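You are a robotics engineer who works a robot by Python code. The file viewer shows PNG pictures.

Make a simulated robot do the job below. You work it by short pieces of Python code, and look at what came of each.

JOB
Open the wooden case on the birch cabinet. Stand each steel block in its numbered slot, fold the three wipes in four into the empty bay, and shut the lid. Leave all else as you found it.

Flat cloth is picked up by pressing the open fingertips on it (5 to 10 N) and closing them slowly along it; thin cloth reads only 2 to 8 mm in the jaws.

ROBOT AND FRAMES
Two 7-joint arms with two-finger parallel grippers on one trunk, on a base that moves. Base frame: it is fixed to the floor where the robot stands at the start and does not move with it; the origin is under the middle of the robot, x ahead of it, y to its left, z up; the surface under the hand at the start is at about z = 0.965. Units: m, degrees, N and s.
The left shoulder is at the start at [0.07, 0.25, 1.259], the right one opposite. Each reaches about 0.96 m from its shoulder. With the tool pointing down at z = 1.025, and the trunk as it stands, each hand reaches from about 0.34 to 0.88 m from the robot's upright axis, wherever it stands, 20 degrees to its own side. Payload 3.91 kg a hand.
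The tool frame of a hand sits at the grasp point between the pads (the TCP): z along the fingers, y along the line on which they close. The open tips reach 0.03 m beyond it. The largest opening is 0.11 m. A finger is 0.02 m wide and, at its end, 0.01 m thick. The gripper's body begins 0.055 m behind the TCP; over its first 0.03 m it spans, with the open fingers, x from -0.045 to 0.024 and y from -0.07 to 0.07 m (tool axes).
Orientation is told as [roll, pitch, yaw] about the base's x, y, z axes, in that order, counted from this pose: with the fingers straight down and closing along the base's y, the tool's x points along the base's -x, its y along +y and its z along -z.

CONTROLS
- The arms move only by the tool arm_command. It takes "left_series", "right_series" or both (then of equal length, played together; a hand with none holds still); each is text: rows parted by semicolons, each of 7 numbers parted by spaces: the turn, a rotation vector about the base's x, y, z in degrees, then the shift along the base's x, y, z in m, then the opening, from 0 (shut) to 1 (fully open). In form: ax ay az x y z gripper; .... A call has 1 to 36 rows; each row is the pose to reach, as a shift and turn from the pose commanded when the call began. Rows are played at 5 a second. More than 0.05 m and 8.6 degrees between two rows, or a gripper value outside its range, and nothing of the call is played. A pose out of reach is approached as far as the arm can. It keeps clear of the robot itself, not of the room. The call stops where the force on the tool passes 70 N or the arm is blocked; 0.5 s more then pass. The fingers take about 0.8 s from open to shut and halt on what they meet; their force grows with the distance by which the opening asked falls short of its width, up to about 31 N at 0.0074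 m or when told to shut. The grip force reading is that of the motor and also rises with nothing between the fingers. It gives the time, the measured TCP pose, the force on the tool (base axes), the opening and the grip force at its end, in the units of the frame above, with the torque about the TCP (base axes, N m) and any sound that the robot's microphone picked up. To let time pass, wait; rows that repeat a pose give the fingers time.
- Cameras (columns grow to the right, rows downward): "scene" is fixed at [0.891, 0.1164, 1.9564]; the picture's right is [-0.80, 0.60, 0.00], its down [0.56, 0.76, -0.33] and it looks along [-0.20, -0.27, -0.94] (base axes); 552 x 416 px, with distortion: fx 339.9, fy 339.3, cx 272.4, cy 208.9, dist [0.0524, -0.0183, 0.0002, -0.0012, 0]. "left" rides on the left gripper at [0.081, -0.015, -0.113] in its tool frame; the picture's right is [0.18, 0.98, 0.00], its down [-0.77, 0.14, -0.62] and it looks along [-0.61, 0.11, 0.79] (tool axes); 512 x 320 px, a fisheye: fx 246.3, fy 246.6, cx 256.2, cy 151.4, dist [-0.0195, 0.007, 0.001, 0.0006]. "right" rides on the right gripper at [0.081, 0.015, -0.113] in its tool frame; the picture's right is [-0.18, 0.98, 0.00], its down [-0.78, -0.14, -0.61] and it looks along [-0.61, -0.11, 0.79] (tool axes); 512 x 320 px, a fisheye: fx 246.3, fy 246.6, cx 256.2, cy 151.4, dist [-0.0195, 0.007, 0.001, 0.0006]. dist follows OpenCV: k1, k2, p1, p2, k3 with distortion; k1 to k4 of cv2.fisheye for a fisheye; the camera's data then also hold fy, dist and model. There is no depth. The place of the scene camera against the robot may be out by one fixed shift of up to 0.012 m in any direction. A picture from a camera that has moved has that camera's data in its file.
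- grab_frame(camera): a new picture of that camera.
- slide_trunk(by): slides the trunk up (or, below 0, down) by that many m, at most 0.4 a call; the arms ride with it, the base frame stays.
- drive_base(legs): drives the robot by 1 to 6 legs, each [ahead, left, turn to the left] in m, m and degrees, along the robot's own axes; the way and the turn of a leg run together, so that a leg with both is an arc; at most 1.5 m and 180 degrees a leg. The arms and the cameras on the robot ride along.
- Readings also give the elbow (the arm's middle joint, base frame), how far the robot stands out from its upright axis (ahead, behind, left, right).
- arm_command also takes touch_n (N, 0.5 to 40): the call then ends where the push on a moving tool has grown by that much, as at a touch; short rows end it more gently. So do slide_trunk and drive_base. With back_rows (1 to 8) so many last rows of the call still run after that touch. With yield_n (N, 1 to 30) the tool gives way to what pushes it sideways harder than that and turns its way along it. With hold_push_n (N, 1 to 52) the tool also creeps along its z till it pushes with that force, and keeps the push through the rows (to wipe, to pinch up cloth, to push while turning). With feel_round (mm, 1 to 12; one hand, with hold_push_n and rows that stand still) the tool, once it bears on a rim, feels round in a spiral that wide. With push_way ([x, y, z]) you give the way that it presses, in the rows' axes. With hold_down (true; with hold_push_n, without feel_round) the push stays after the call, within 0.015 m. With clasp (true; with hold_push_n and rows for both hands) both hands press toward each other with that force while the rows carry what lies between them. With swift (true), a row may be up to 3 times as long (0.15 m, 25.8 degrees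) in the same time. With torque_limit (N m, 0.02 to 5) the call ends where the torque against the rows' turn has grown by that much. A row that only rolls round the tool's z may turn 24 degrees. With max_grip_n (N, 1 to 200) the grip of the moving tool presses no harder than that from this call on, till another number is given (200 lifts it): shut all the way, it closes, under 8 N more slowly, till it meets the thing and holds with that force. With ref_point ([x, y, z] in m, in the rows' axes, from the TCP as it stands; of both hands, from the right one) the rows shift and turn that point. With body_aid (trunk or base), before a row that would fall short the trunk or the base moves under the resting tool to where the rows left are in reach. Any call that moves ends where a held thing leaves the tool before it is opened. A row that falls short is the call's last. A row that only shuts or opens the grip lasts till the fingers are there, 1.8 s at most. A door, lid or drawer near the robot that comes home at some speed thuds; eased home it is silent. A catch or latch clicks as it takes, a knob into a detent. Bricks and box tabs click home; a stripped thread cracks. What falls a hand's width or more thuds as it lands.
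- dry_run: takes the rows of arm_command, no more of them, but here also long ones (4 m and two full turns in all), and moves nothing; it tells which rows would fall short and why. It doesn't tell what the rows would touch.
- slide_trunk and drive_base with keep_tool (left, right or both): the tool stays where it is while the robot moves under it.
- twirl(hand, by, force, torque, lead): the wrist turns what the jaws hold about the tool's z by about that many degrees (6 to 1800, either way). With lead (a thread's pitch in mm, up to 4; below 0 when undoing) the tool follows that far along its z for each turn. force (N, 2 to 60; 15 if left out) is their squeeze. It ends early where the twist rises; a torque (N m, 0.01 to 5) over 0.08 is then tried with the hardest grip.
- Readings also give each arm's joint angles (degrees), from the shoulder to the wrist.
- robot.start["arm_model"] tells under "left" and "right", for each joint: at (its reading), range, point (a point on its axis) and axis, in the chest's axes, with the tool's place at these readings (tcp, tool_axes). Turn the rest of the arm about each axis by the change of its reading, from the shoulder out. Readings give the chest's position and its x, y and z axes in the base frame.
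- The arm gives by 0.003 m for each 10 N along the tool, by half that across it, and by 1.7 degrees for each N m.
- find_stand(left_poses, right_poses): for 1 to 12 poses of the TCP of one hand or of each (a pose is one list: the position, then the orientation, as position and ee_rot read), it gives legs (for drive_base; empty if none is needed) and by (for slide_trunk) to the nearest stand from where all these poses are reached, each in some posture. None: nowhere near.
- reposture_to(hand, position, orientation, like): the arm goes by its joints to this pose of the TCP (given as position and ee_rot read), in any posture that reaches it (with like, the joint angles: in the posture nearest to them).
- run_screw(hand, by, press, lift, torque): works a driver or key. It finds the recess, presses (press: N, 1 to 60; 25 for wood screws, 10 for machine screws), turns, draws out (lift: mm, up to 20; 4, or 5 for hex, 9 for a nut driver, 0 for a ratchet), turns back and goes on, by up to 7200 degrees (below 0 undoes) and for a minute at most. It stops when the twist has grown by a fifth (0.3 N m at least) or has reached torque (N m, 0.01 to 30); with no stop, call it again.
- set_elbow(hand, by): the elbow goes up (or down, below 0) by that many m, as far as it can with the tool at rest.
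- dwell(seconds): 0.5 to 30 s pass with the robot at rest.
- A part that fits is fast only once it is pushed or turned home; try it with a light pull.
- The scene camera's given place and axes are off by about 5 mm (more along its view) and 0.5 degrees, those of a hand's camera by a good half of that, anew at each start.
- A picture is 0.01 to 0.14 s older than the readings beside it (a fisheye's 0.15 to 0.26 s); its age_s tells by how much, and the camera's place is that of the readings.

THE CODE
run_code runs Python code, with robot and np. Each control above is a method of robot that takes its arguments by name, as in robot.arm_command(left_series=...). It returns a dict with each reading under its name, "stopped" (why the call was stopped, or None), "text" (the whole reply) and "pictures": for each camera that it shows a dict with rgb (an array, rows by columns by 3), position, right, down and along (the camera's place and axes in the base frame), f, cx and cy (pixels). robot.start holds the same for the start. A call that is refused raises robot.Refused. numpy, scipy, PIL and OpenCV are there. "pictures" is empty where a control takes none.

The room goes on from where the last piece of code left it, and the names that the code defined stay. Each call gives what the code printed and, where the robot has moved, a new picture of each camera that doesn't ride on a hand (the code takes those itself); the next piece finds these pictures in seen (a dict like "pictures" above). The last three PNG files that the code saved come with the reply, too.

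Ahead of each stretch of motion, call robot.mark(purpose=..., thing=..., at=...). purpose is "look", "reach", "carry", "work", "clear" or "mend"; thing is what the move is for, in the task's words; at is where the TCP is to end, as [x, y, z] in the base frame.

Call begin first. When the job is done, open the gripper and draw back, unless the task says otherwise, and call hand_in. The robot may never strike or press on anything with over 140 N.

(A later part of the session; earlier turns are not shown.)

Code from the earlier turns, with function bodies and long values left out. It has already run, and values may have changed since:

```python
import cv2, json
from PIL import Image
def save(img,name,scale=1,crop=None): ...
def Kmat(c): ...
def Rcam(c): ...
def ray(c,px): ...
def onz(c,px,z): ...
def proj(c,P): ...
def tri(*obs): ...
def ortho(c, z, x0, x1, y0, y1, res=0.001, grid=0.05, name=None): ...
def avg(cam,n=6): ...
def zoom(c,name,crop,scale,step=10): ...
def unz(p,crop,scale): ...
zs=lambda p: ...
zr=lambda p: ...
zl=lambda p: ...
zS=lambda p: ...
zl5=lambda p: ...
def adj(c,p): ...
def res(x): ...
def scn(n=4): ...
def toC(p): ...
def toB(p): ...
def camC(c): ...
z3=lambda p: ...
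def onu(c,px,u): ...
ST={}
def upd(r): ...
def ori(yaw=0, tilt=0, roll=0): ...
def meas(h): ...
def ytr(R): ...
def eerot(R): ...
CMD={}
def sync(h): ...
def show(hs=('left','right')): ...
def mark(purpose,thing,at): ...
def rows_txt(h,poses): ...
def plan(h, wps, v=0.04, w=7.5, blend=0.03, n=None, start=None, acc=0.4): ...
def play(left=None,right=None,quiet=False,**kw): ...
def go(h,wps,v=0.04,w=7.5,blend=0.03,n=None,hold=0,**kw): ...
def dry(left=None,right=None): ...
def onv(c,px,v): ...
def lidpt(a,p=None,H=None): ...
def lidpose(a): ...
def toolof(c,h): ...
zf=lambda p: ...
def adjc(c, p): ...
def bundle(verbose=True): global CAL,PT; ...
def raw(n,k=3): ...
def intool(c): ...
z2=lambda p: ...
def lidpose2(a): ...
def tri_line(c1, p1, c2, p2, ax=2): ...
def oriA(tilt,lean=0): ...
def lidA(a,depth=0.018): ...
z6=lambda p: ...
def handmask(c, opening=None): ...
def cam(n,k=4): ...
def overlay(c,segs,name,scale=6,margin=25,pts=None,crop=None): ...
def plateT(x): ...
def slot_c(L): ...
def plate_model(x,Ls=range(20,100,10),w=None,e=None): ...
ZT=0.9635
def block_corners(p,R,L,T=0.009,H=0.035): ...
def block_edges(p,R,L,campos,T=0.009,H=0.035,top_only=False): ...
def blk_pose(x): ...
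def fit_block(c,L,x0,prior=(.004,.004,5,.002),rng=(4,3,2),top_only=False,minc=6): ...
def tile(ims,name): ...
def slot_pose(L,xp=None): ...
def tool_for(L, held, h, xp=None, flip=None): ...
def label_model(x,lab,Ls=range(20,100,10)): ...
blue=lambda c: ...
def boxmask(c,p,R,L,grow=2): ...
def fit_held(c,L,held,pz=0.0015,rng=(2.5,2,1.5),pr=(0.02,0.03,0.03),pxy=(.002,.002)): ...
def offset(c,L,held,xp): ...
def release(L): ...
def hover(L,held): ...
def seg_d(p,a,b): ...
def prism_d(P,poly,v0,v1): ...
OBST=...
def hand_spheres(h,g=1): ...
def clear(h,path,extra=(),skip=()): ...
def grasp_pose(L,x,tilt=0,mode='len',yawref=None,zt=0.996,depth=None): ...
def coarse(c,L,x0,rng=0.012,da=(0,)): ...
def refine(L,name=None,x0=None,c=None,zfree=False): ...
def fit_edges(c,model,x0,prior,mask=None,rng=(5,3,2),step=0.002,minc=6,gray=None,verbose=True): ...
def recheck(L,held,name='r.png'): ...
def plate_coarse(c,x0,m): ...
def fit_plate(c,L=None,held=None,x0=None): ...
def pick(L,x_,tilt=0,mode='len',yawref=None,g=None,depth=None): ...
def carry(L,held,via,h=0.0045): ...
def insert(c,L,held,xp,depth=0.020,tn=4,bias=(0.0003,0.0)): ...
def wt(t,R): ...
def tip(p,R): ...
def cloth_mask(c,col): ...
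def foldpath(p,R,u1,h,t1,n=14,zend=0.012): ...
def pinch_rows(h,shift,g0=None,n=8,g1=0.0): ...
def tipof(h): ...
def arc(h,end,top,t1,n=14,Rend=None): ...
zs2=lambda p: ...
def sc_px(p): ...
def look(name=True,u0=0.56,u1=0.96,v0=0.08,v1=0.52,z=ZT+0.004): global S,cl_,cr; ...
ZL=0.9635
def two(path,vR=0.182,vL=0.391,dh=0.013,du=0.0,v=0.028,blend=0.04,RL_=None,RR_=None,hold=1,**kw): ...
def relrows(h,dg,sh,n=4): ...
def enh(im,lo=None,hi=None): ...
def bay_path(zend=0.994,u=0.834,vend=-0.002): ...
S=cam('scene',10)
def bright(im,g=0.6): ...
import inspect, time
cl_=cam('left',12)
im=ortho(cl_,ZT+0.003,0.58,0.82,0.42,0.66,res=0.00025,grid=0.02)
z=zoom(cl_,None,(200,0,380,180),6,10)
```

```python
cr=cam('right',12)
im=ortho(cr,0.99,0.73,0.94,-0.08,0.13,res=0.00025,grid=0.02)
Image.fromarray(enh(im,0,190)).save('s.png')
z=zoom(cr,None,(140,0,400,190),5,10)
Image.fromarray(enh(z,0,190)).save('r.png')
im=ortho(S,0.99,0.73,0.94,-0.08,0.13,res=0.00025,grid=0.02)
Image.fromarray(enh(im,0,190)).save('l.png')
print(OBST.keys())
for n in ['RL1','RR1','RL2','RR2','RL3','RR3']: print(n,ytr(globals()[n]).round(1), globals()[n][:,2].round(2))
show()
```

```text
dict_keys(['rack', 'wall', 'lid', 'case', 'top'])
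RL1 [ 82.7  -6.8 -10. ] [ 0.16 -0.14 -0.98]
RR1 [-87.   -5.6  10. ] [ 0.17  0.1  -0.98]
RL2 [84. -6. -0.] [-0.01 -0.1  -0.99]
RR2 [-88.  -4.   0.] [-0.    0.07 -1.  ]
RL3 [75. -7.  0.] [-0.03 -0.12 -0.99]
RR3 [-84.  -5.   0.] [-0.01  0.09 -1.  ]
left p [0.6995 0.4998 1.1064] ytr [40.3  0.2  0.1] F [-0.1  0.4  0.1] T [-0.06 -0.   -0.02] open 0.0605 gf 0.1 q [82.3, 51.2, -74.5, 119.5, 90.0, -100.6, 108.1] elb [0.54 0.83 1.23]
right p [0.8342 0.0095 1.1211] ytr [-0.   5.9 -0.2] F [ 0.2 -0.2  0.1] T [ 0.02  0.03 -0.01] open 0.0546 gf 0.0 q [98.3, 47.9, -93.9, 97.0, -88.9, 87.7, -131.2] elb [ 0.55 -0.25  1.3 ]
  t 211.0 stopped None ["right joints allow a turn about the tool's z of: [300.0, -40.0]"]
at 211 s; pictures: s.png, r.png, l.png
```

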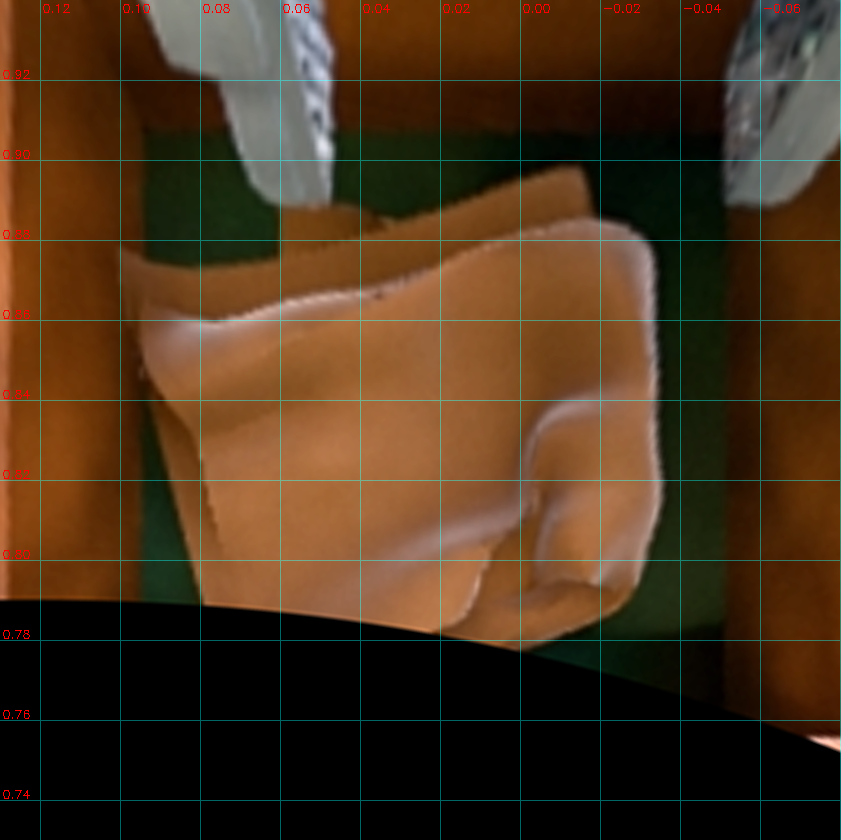

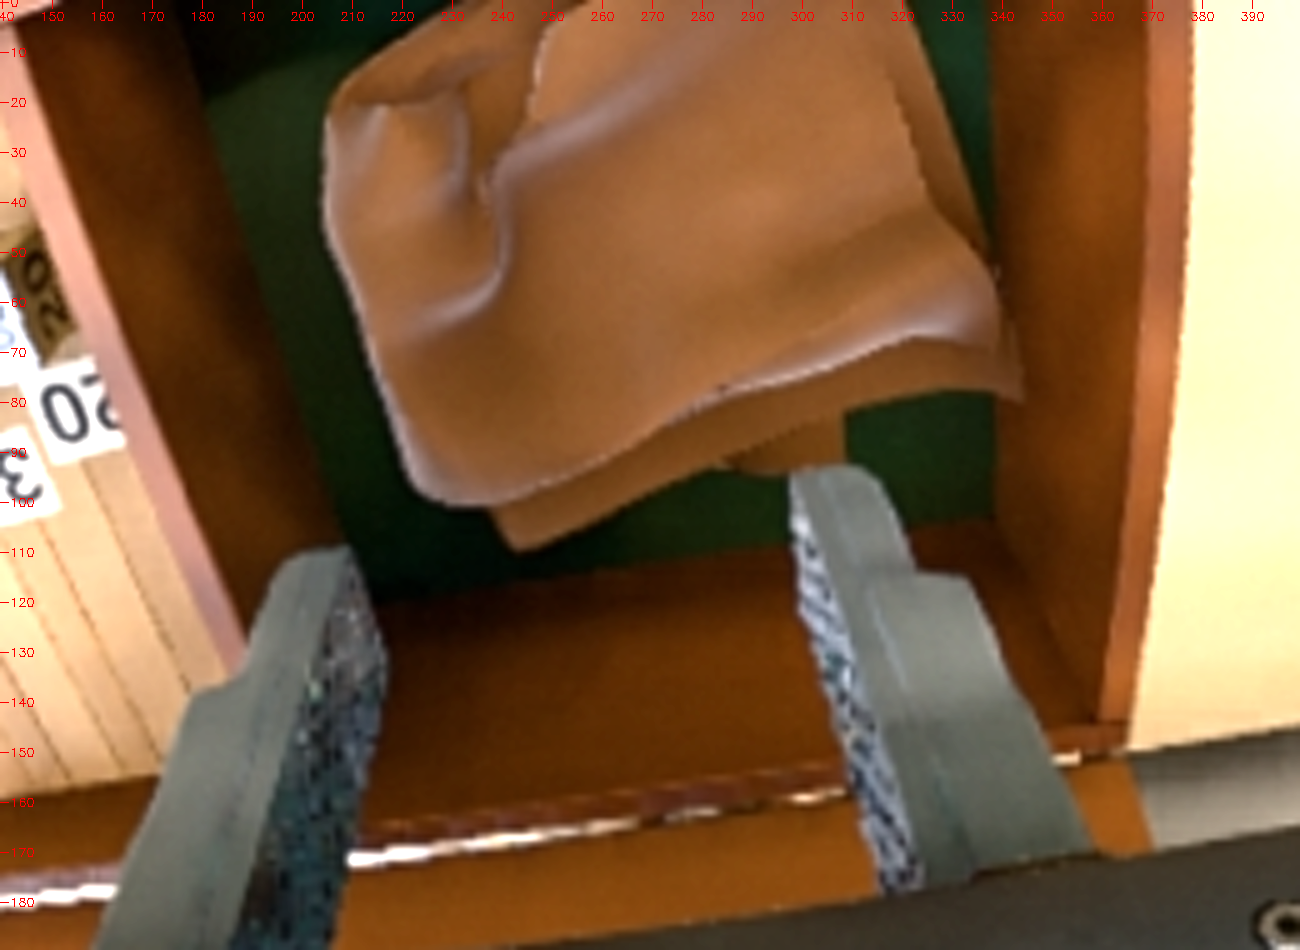

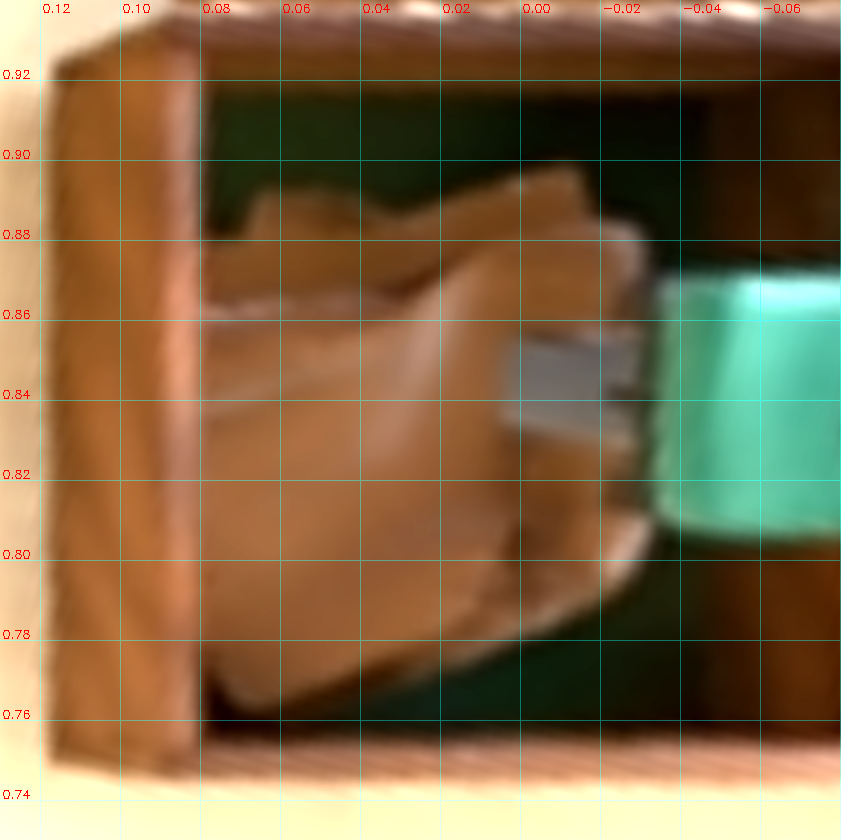

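```python
RA=ori(80,0)
pA=np.array([0.6565,0.584,ZL+0.004])
pl=plan('left',[(tip(pA+[0.002,-0.004,0.06],RA),RA,0.46),(tip(pA,RA),RA,0.46,0.02)],v=0.035,blend=0.03)
dry(left=pl);clear('left',pl,skip=('top',))
mark('reach','gray wipe (corner)',tip(pA,RA))
play(left=pl+[pl[-1]])
cl_=cam('left',8)
im=ortho(cl_,ZT+0.003,0.58,0.78,0.46,0.66,res=0.00025,grid=0.02,name='s.png')
zoom(cl_,'l.png',(100,0,400,200),4,20);
```

```text
every row is in reach
left 10 rows; clearance {}
left p [0.6562 0.5843 0.9969] ytr [80.1 -0.   0.2] F [-0.1  1.3  8.8] T [-0.07  0.09 -0.03] open 0.0515 gf 0.0 q [69.8, 66.5, -79.1, 125.3, 79.0, -88.3, 138.5] elb [0.44 0.89 1.2 ]
  t 213.4 stopped None ["left joints allow a turn about the tool's z of: [310.0, -30.0]"]
at 214 s; pictures: scene, s.png, l.png
```

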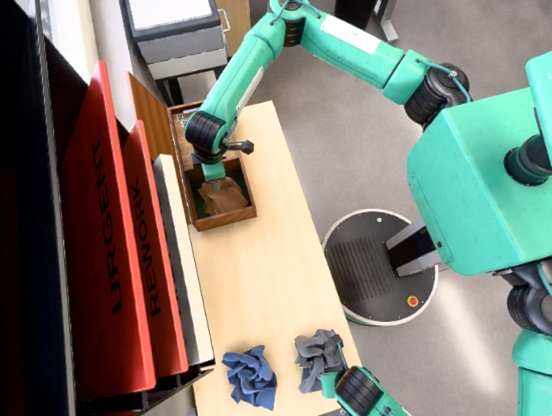

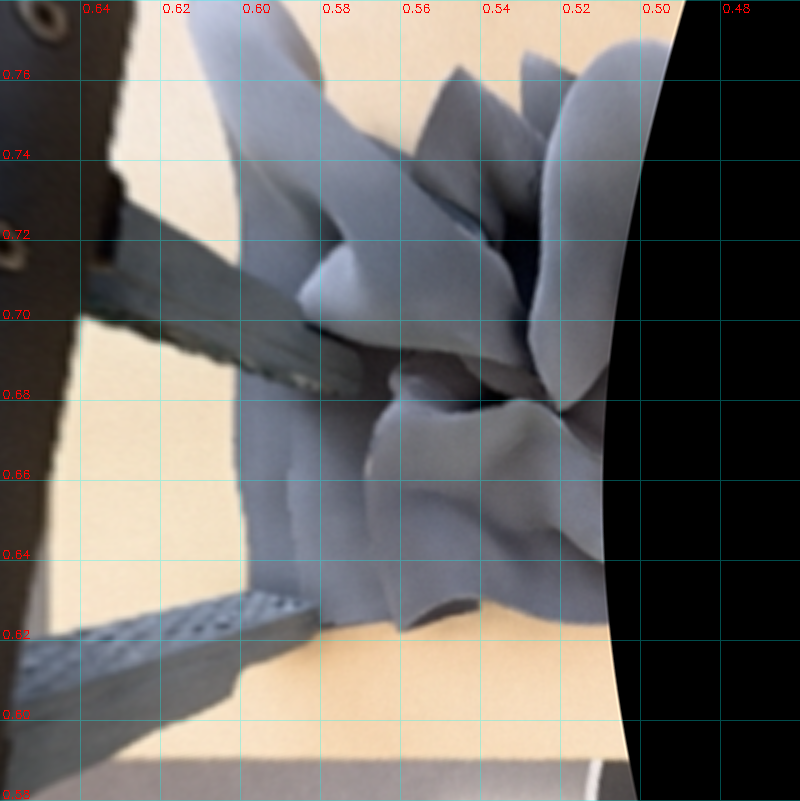

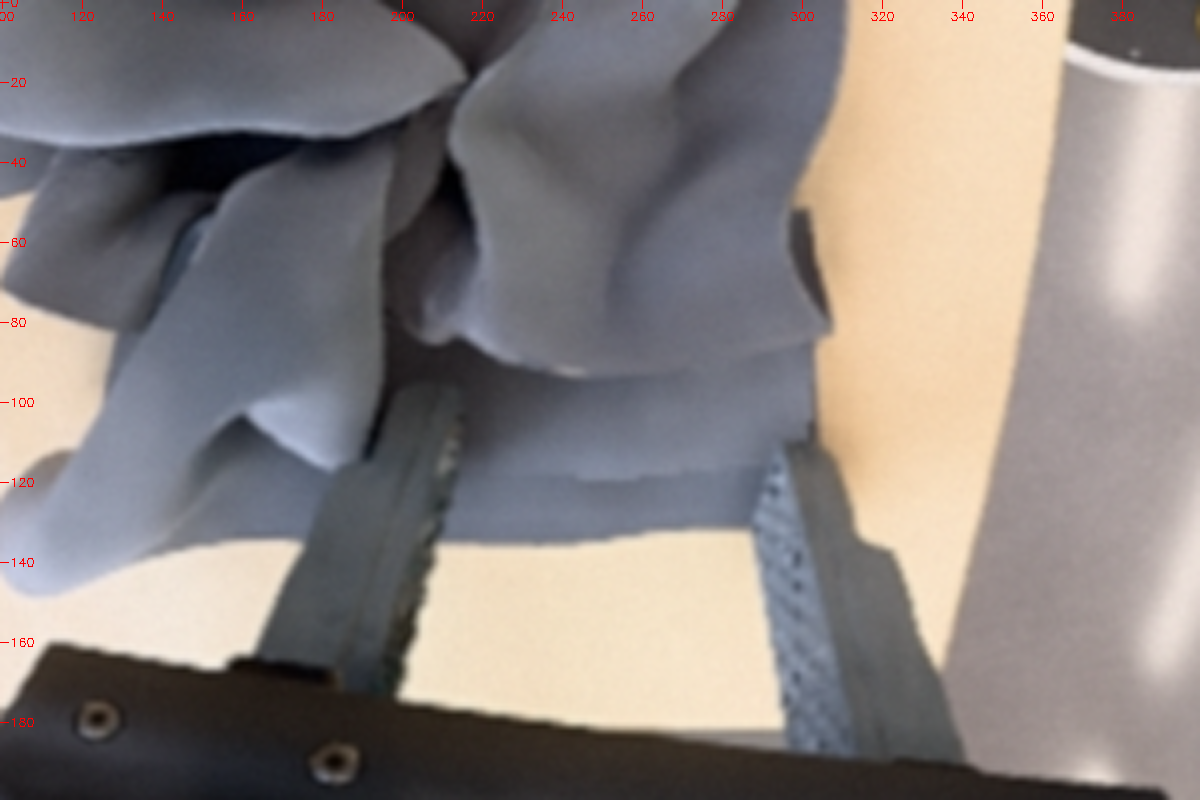

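```python
cl_=cam('left',24)
z=zoom(cl_,None,(120,30,330,160),6,10)
g=cv2.cvtColor(z,cv2.COLOR_RGB2GRAY)
Image.fromarray(enh(g,70,165)).save('l.png')
S=cam('scene',16)
im=ortho(S,ZT+0.02,0.58,0.96,0.42,0.66,res=0.0003,grid=0.02)
Image.fromarray(enh(im,10,200)).save('s.png')
```

```text
at 214 s; pictures: l.png, s.png
```

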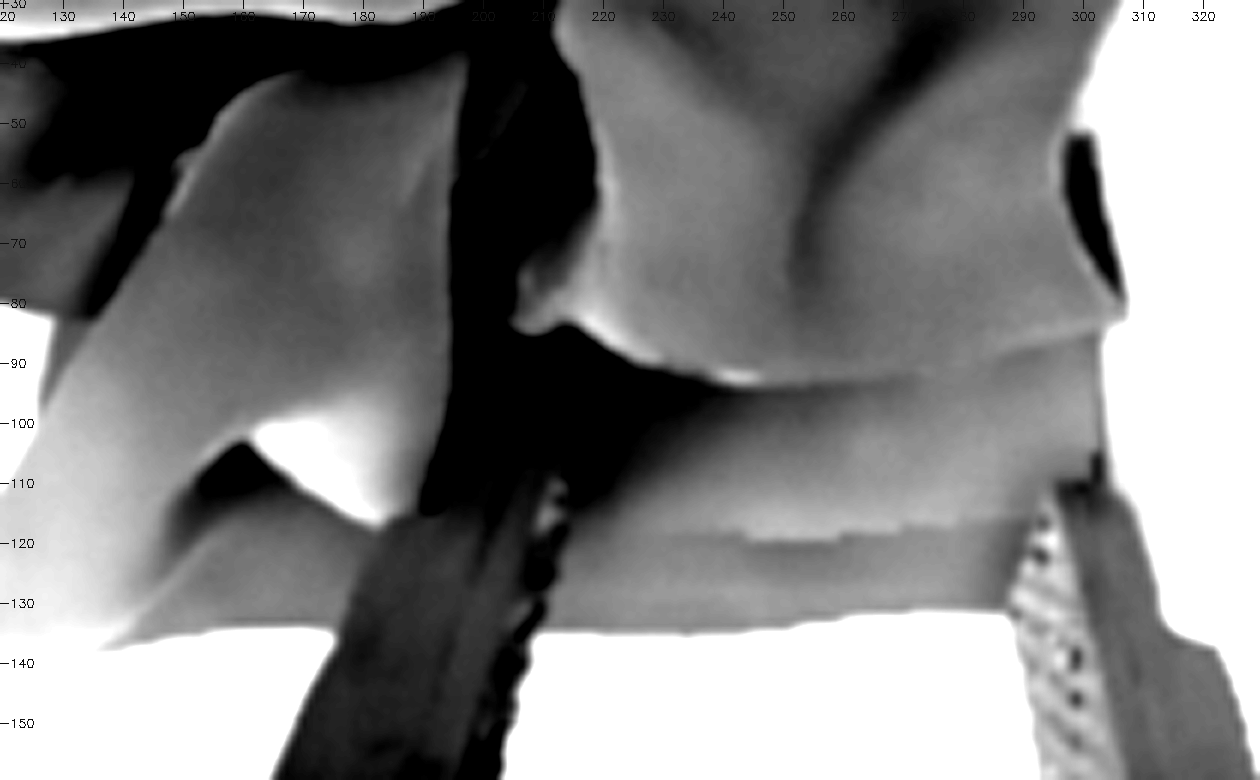

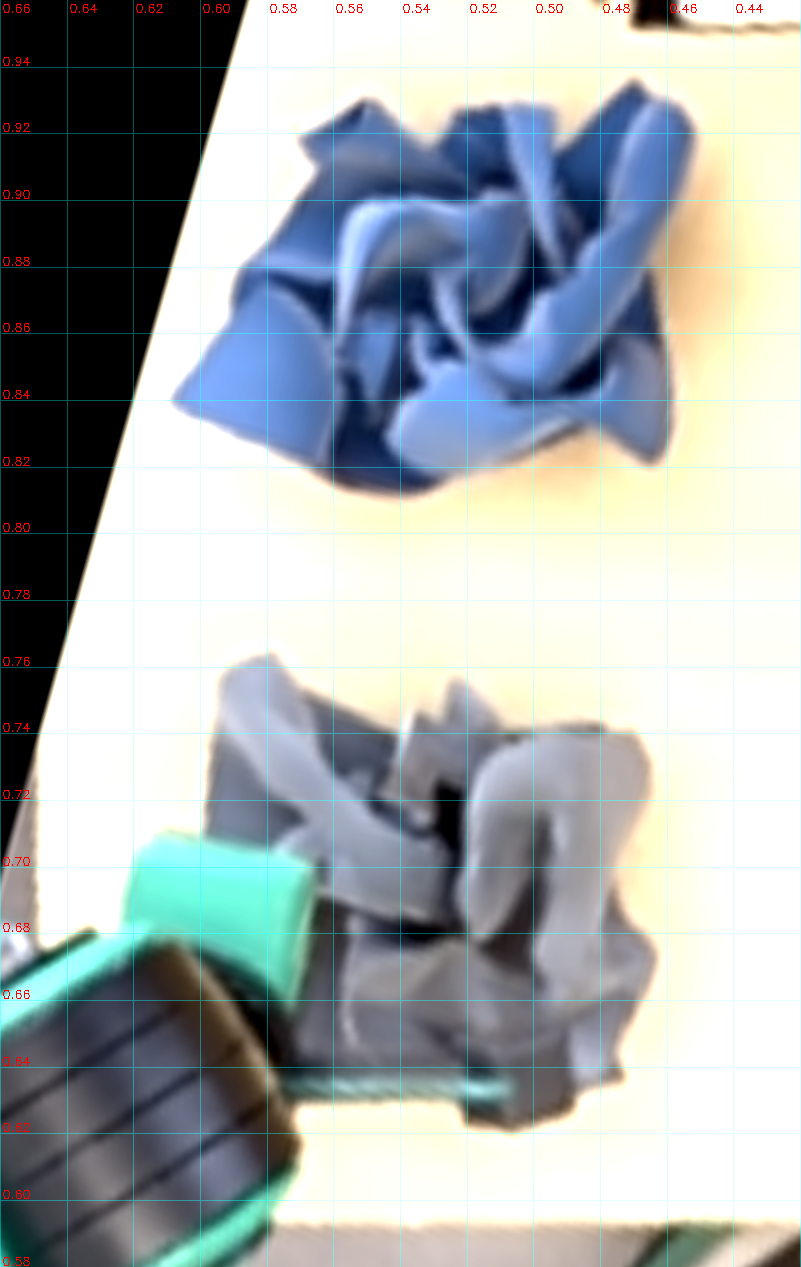

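```python
mark('reach','gray wipe (corner)',CMD['left'][0])
rows=pinch_rows('left',[0,0,0],n=5)
play(left=rows,hold_push_n=8)
cl_=cam('left',8)
zoom(cl_,'l.png',(100,0,400,200),4,20);
```

```text
left p [0.6566 0.5829 0.9998] ytr [79.8  0.1  0.1] F [-0.2 -0.9  9.2] T [-0.09 -0.11 -0.03] open 0.0074 gf 21.6 q [69.9, 66.4, -78.8, 125.5, 79.2, -88.7, 138.4] elb [0.44 0.89 1.2 ]
  t 215.9 stopped None ["left joints allow a turn about the tool's z of: [310.0, -30.0]"]
at 216 s; pictures: scene, l.png
```

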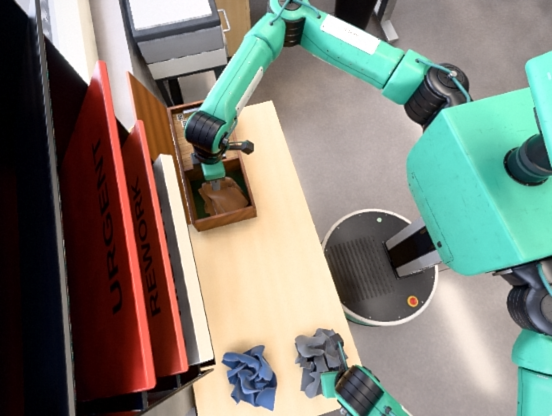

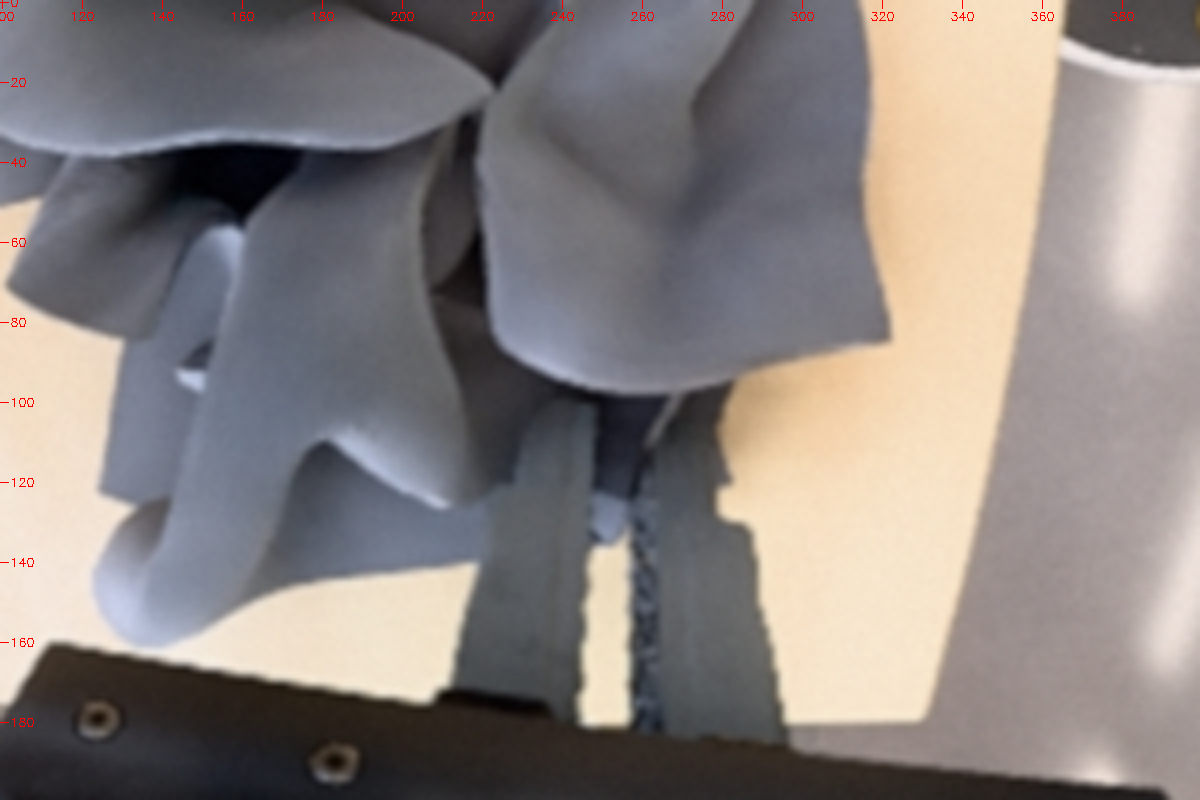

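```python
RLh=ori(80,-5)
wl=[(tip([0.66,0.575,1.08],RA),RA,0),(tip([0.69,0.42,1.285],RLh),RLh,0)]
Rr=ori(-85,-50)
wr=[(tip([0.78,0.04,1.13],ori(-30,-10)),ori(-30,-10),0.5),(tip([0.69,0.19,1.14],Rr),Rr,0.5)]
n=max(len(plan('left',wl,0.03)),len(plan('right',wr,0.03)))
pl=plan('left',wl,0.03,blend=0.06,n=n);pr=plan('right',wr,0.03,blend=0.06,n=n)
print(n);dry(left=pl,right=pr);clear('left',pl);clear('right',pr)
print(ST['left_opening'])
```

```text
15
every row is in reach
left 15 rows; clearance {}
right 15 rows; clearance {'rack': (0.034, 4, (-0.022, 0.075, -0.125))}
0.0074
at 216 s; pictures: scene
```

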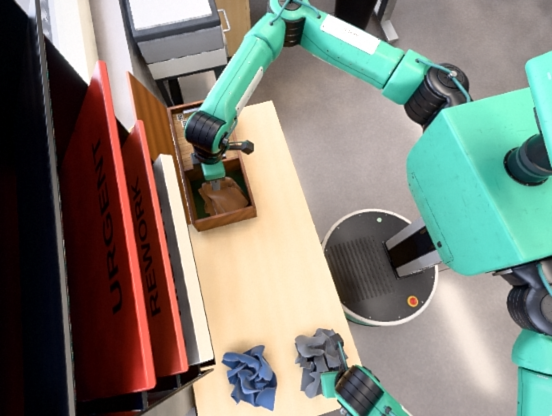

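```python
wr=[(tip([0.77,0.03,1.125],ori(-25,-6)),ori(-25,-6),0.5),(tip([0.69,0.19,1.14],Rr),Rr,0.5)]
n=17
pl=plan('left',wl,0.03,blend=0.06,n=n);pr=plan('right',wr,0.03,blend=0.06,n=n)
clear('right',pr)
mark('carry','gray wipe (lift to shake it out)',pl[-1][0])
play(left=pl+[pl[-1]]*2,right=pr)
cl_=cam('left',8);cr=cam('right',8);S=cam('scene',8)
zoom(cl_,'l.png',(0,0,512,220),3,20);zoom(cr,'r.png',(0,0,512,220),3,20);zoom(S,'s.png',(200,170,420,390),4,20);
```

```text
right 17 rows; clearance {'rack': (0.05, 5, (-0.022, 0.075, -0.125))}
left p [0.6901 0.4245 1.3111] ytr [80.4 -4.7  0.2] F [-0.3  0.1 -0.1] T [-0.03 -0.01 -0.01] open 0.004 gf 11.1 q [116.1, 40.4, -84.7, 107.6, 118.5, -100.2, 152.6] elb [0.56 0.77 1.4 ]
right p [0.6918 0.1652 1.1557] ytr [-84.9 -50.   -0.5] F [ 0.2 -0.2 -0.4] T [0.04 0.01 0.  ] open 0.0546 gf 0.2 q [90.5, 56.7, -87.6, 118.3, -55.7, 52.7, -44.7] elb [ 0.51 -0.29  1.26]
  t 220.7 stopped None ["left joints allow a turn about the tool's z of: [330.0, -20.0]", "right joints allow a turn about the tool's z of: [260.0, -130.0]"]
at 222 s; pictures: scene, l.png, r.png, s.png
```

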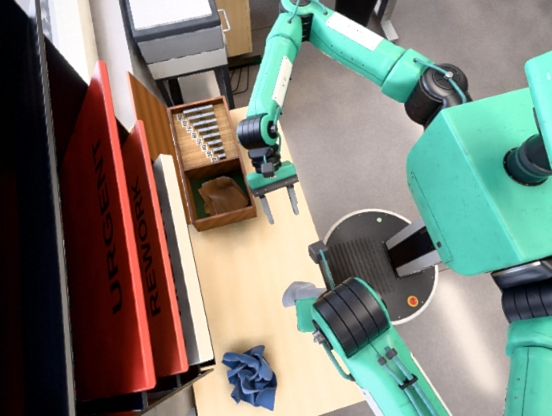

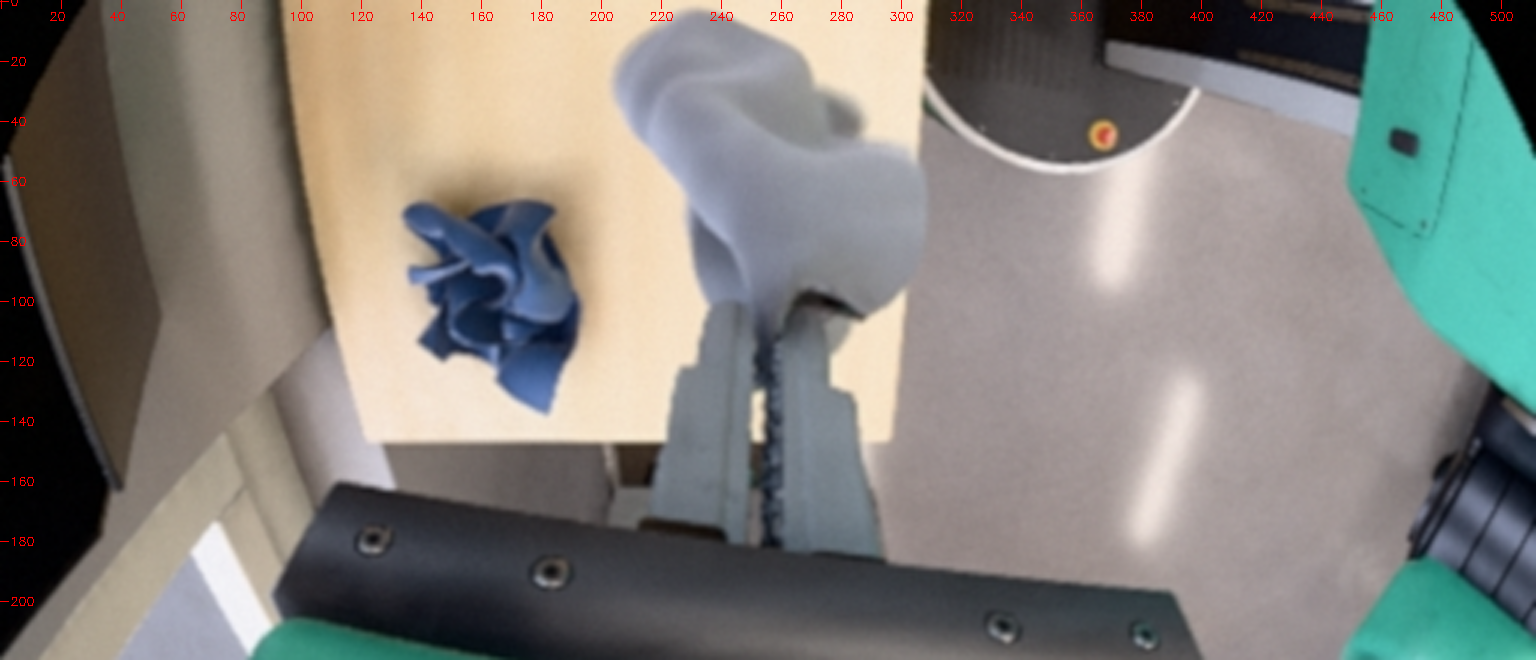

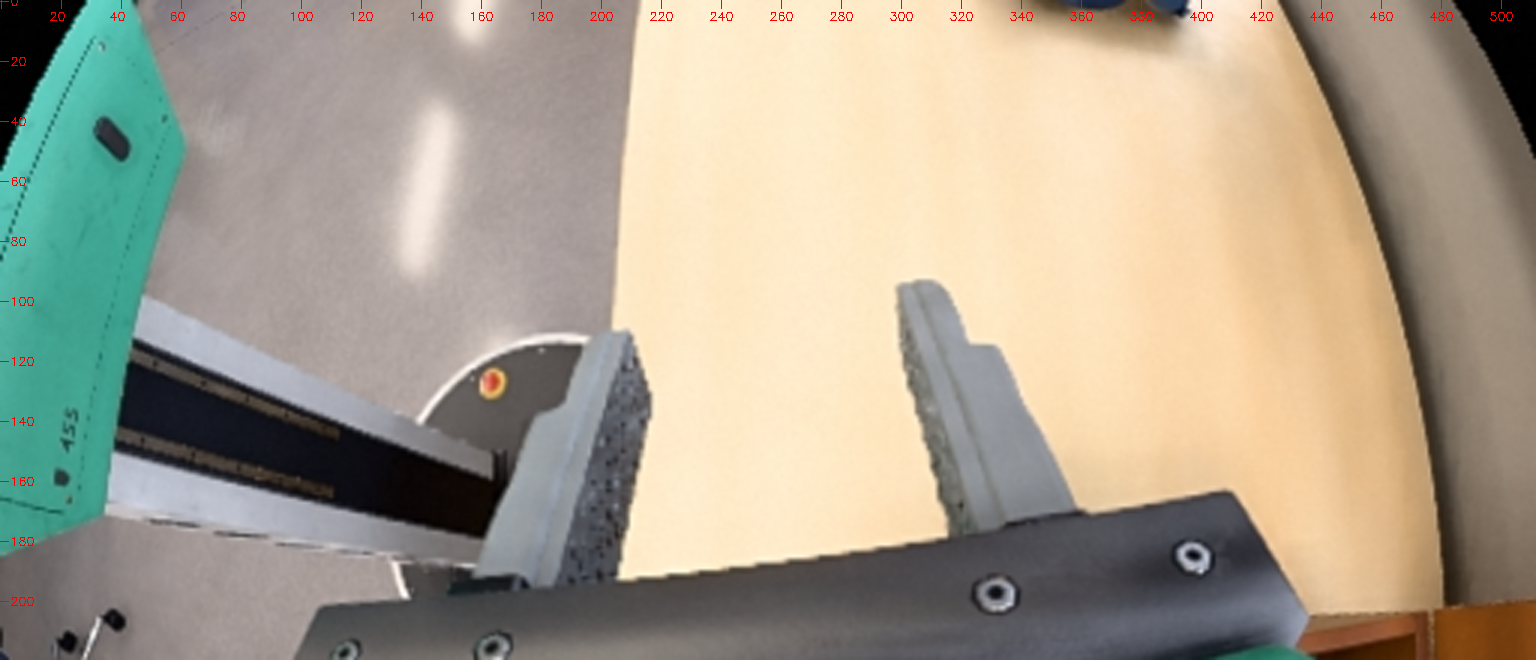

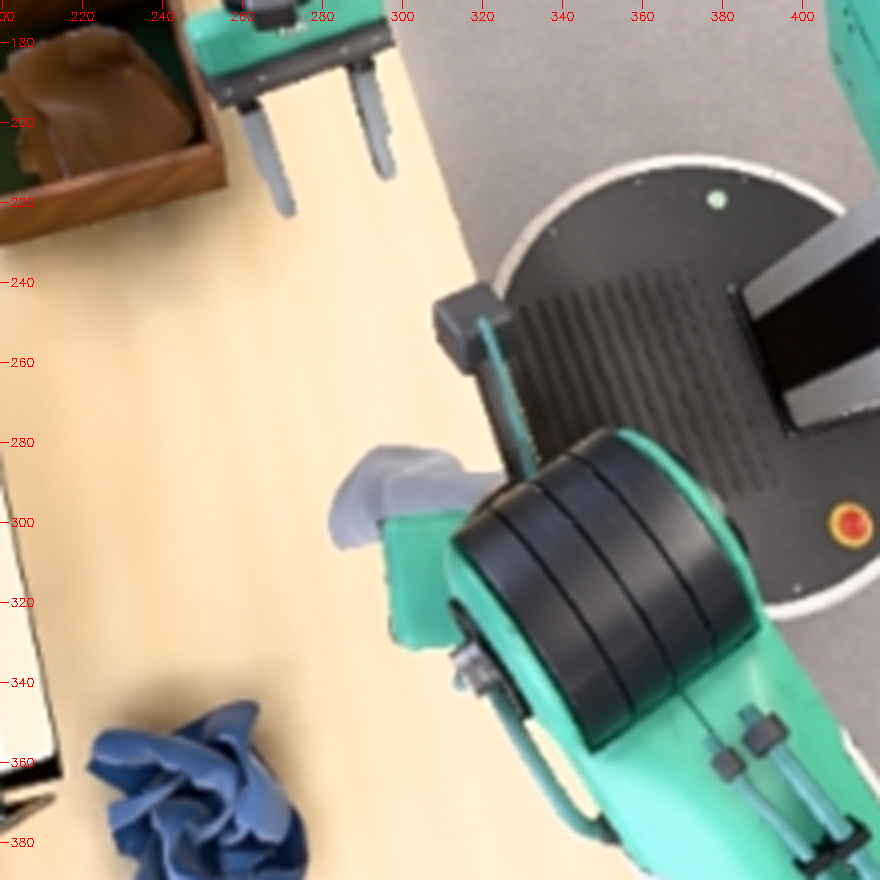

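```python
Rr=ori(-85,-88)
pr=plan('right',[(tip([0.695,0.235,1.19],Rr),Rr,0.5)],0.03)
dry(right=pr);clear('right',pr)
mark('reach','gray wipe (second corner)',pr[-1][0])
play(right=pr+[pr[-1]]*2)
cl_=cam('left',8);cr=cam('right',8);S=cam('scene',8)
zoom(cl_,'l.png',(150,0,360,150),5,10);zoom(cr,'r.png',(100,0,420,220),4,20);zoom(S,'s.png',(200,170,420,390),4,20);
```

```text
every row is in reach
right 7 rows; clearance {}
right p [0.6973 0.2037 1.1877] ytr [-84.5 -87.7   0.1] F [-0.2 -0.3 -0.7] T [ 0.07  0.01 -0.05] open 0.0546 gf 0.0 q [64.2, 54.4, -68.3, 115.8, -25.2, 38.8, -76.8] elb [ 0.5  -0.29  1.16]
  t 224.0 stopped None ["right joints allow a turn about the tool's z of: [310.0, -130.0]"]
at 224 s; pictures: scene, l.png, r.png, s.png
```

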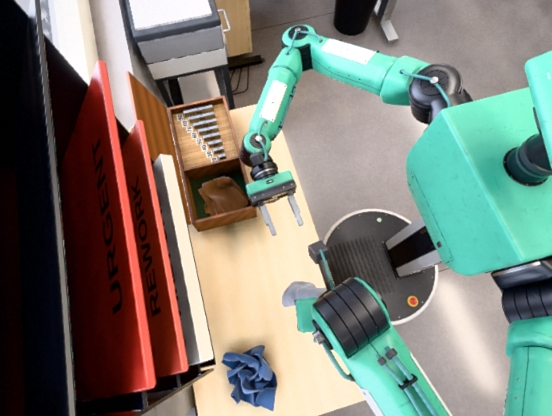

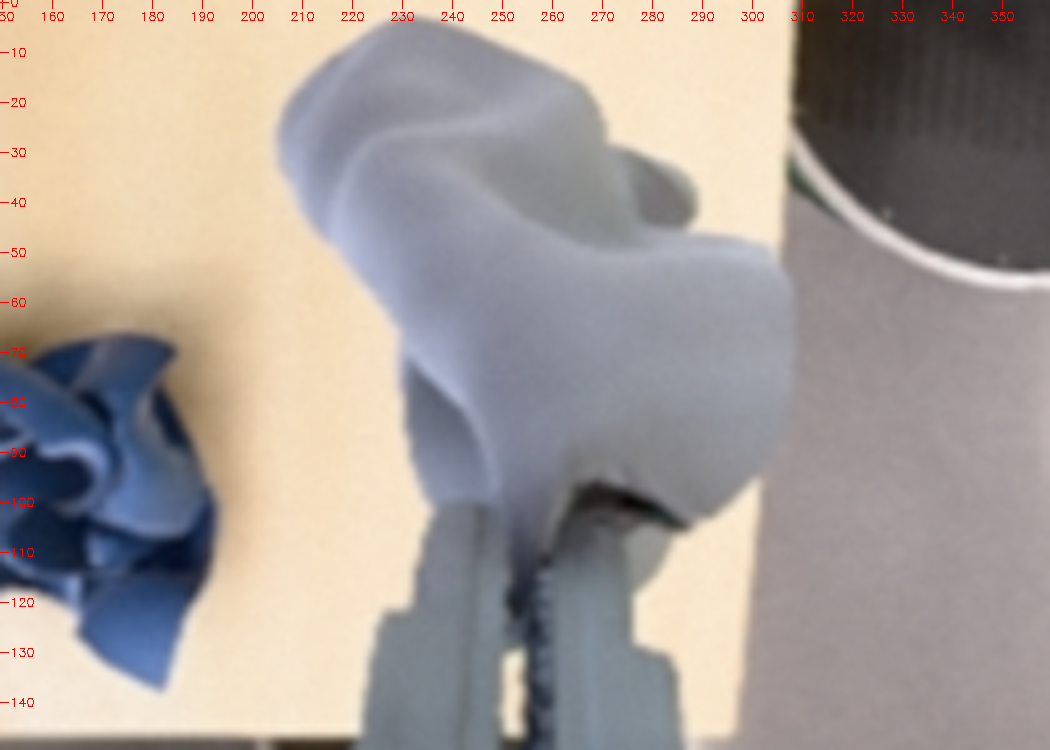

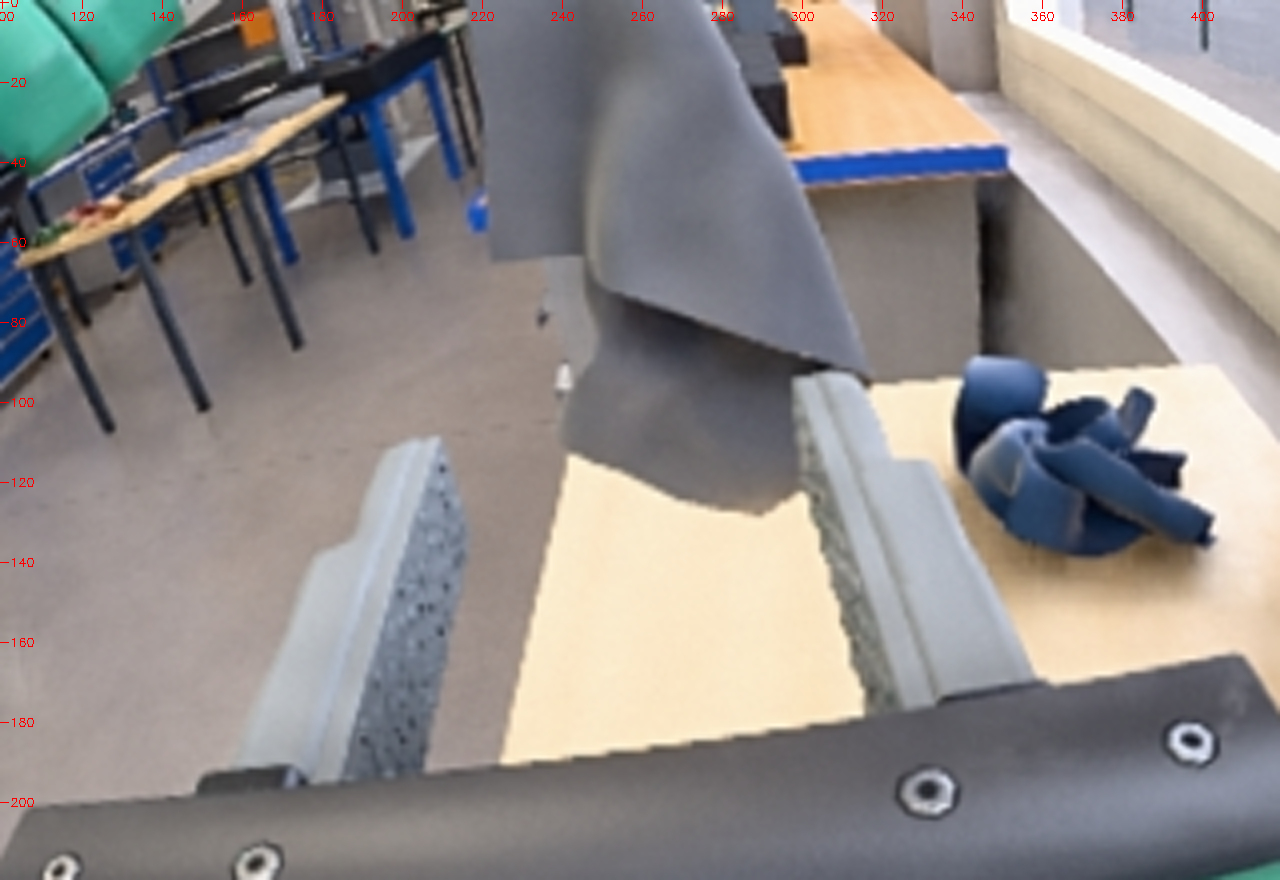

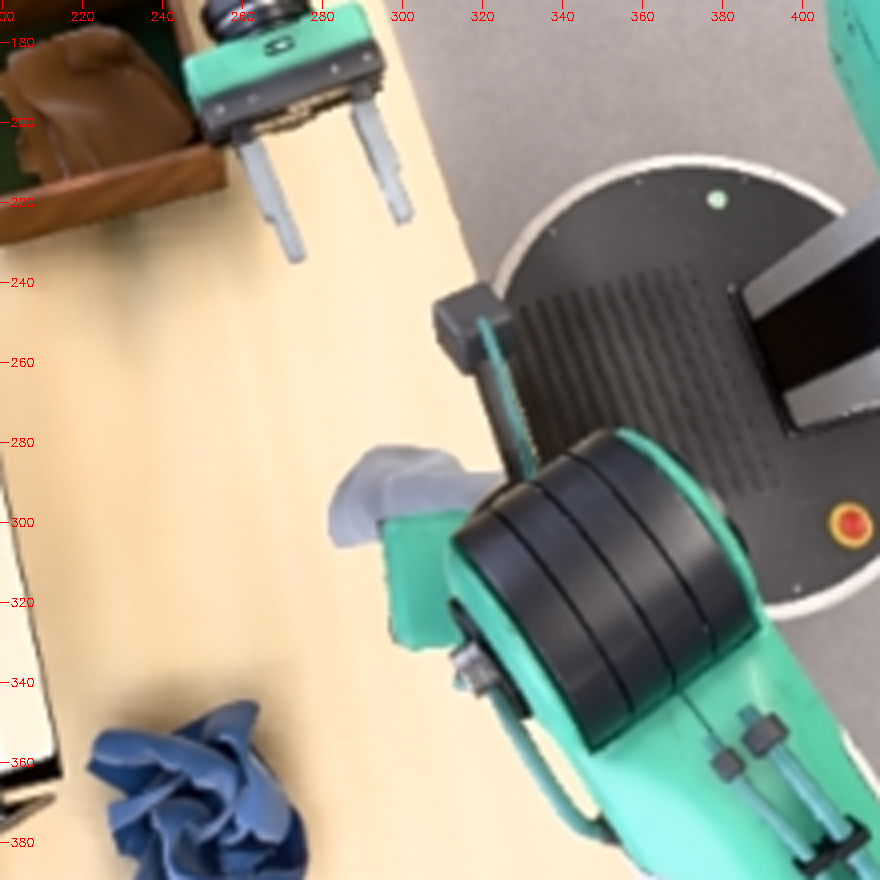

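```python
def orthov(c,v,u0,u1,z0,z1,res=0.0004,grid=0.02,name=None):
    us=np.arange(u0,u1,res);zs=np.arange(z1,z0,-res)
    Z,U=np.meshgrid(zs,us,indexing='ij')
    uv=proj(c,np.dstack([U,np.full_like(U,v),Z])).astype(np.float32)
    im=cv2.remap(np.asarray(c['rgb']),uv[...,0],uv[...,1],cv2.INTER_CUBIC)
    if grid:
        ov=im.copy()
        gu=np.arange(np.ceil(u0/grid)*grid,u1,grid);gz=np.arange(np.ceil(z0/grid)*grid,z1,grid)
        for g in gu: j=int(round((g-u0)/res));cv2.line(ov,(j,0),(j,im.shape[0]),(0,255,255),1)
        for g in gz: i=int(round((z1-g)/res));cv2.line(ov,(0,i),(im.shape[1],i),(0,255,255),1)
        im=cv2.addWeighted(ov,0.2,im,0.8,0)
        for g in gu: j=int(round((g-u0)/res));cv2.putText(im,'%.2f'%g,(j+2,12),0,0.4,(255,0,0),1)
        for g in gz: i=int(round((z1-g)/res));cv2.putText(im,'%.2f'%g,(2,i-2),0,0.4,(255,0,0),1)
    if name: Image.fromarray(im).save(name)
    return im
cr=cam('right',24)
c2=dict(cr);c2['rgb']=enh(np.asarray(cr['rgb']),40,190)
orthov(c2,0.40,0.58,0.82,0.98,1.30,res=0.0003,name='r.png')
zoom(c2,'l.png',(200,0,340,140),8,10)
print(cr['position'])
for px in [(222,65),(317,96),(290,128),(240,112),(250,72)]:
    print(px,[onv(cr,px,v).round(3) for v in (0.36,0.40,0.44)])
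```

```text
[0.7206 0.102  1.2673]
(222, 65) [array([0.644, 0.36 , 1.18 ]), array([0.632, 0.4  , 1.166]), array([0.62 , 0.44 , 1.152])]
(317, 96) [array([0.746, 0.36 , 1.126]), array([0.75 , 0.4  , 1.104]), array([0.754, 0.44 , 1.082])]
(290, 128) [array([0.71 , 0.36 , 1.083]), array([0.708, 0.4  , 1.055]), array([0.706, 0.44 , 1.026])]
(240, 112) [array([0.651, 0.36 , 1.115]), array([0.64 , 0.4  , 1.091]), array([0.629, 0.44 , 1.067])]
(250, 72) [array([0.673, 0.36 , 1.166]), array([0.666, 0.4  , 1.15 ]), array([0.659, 0.44 , 1.134])]
at 224 s; pictures: r.png, l.png
```

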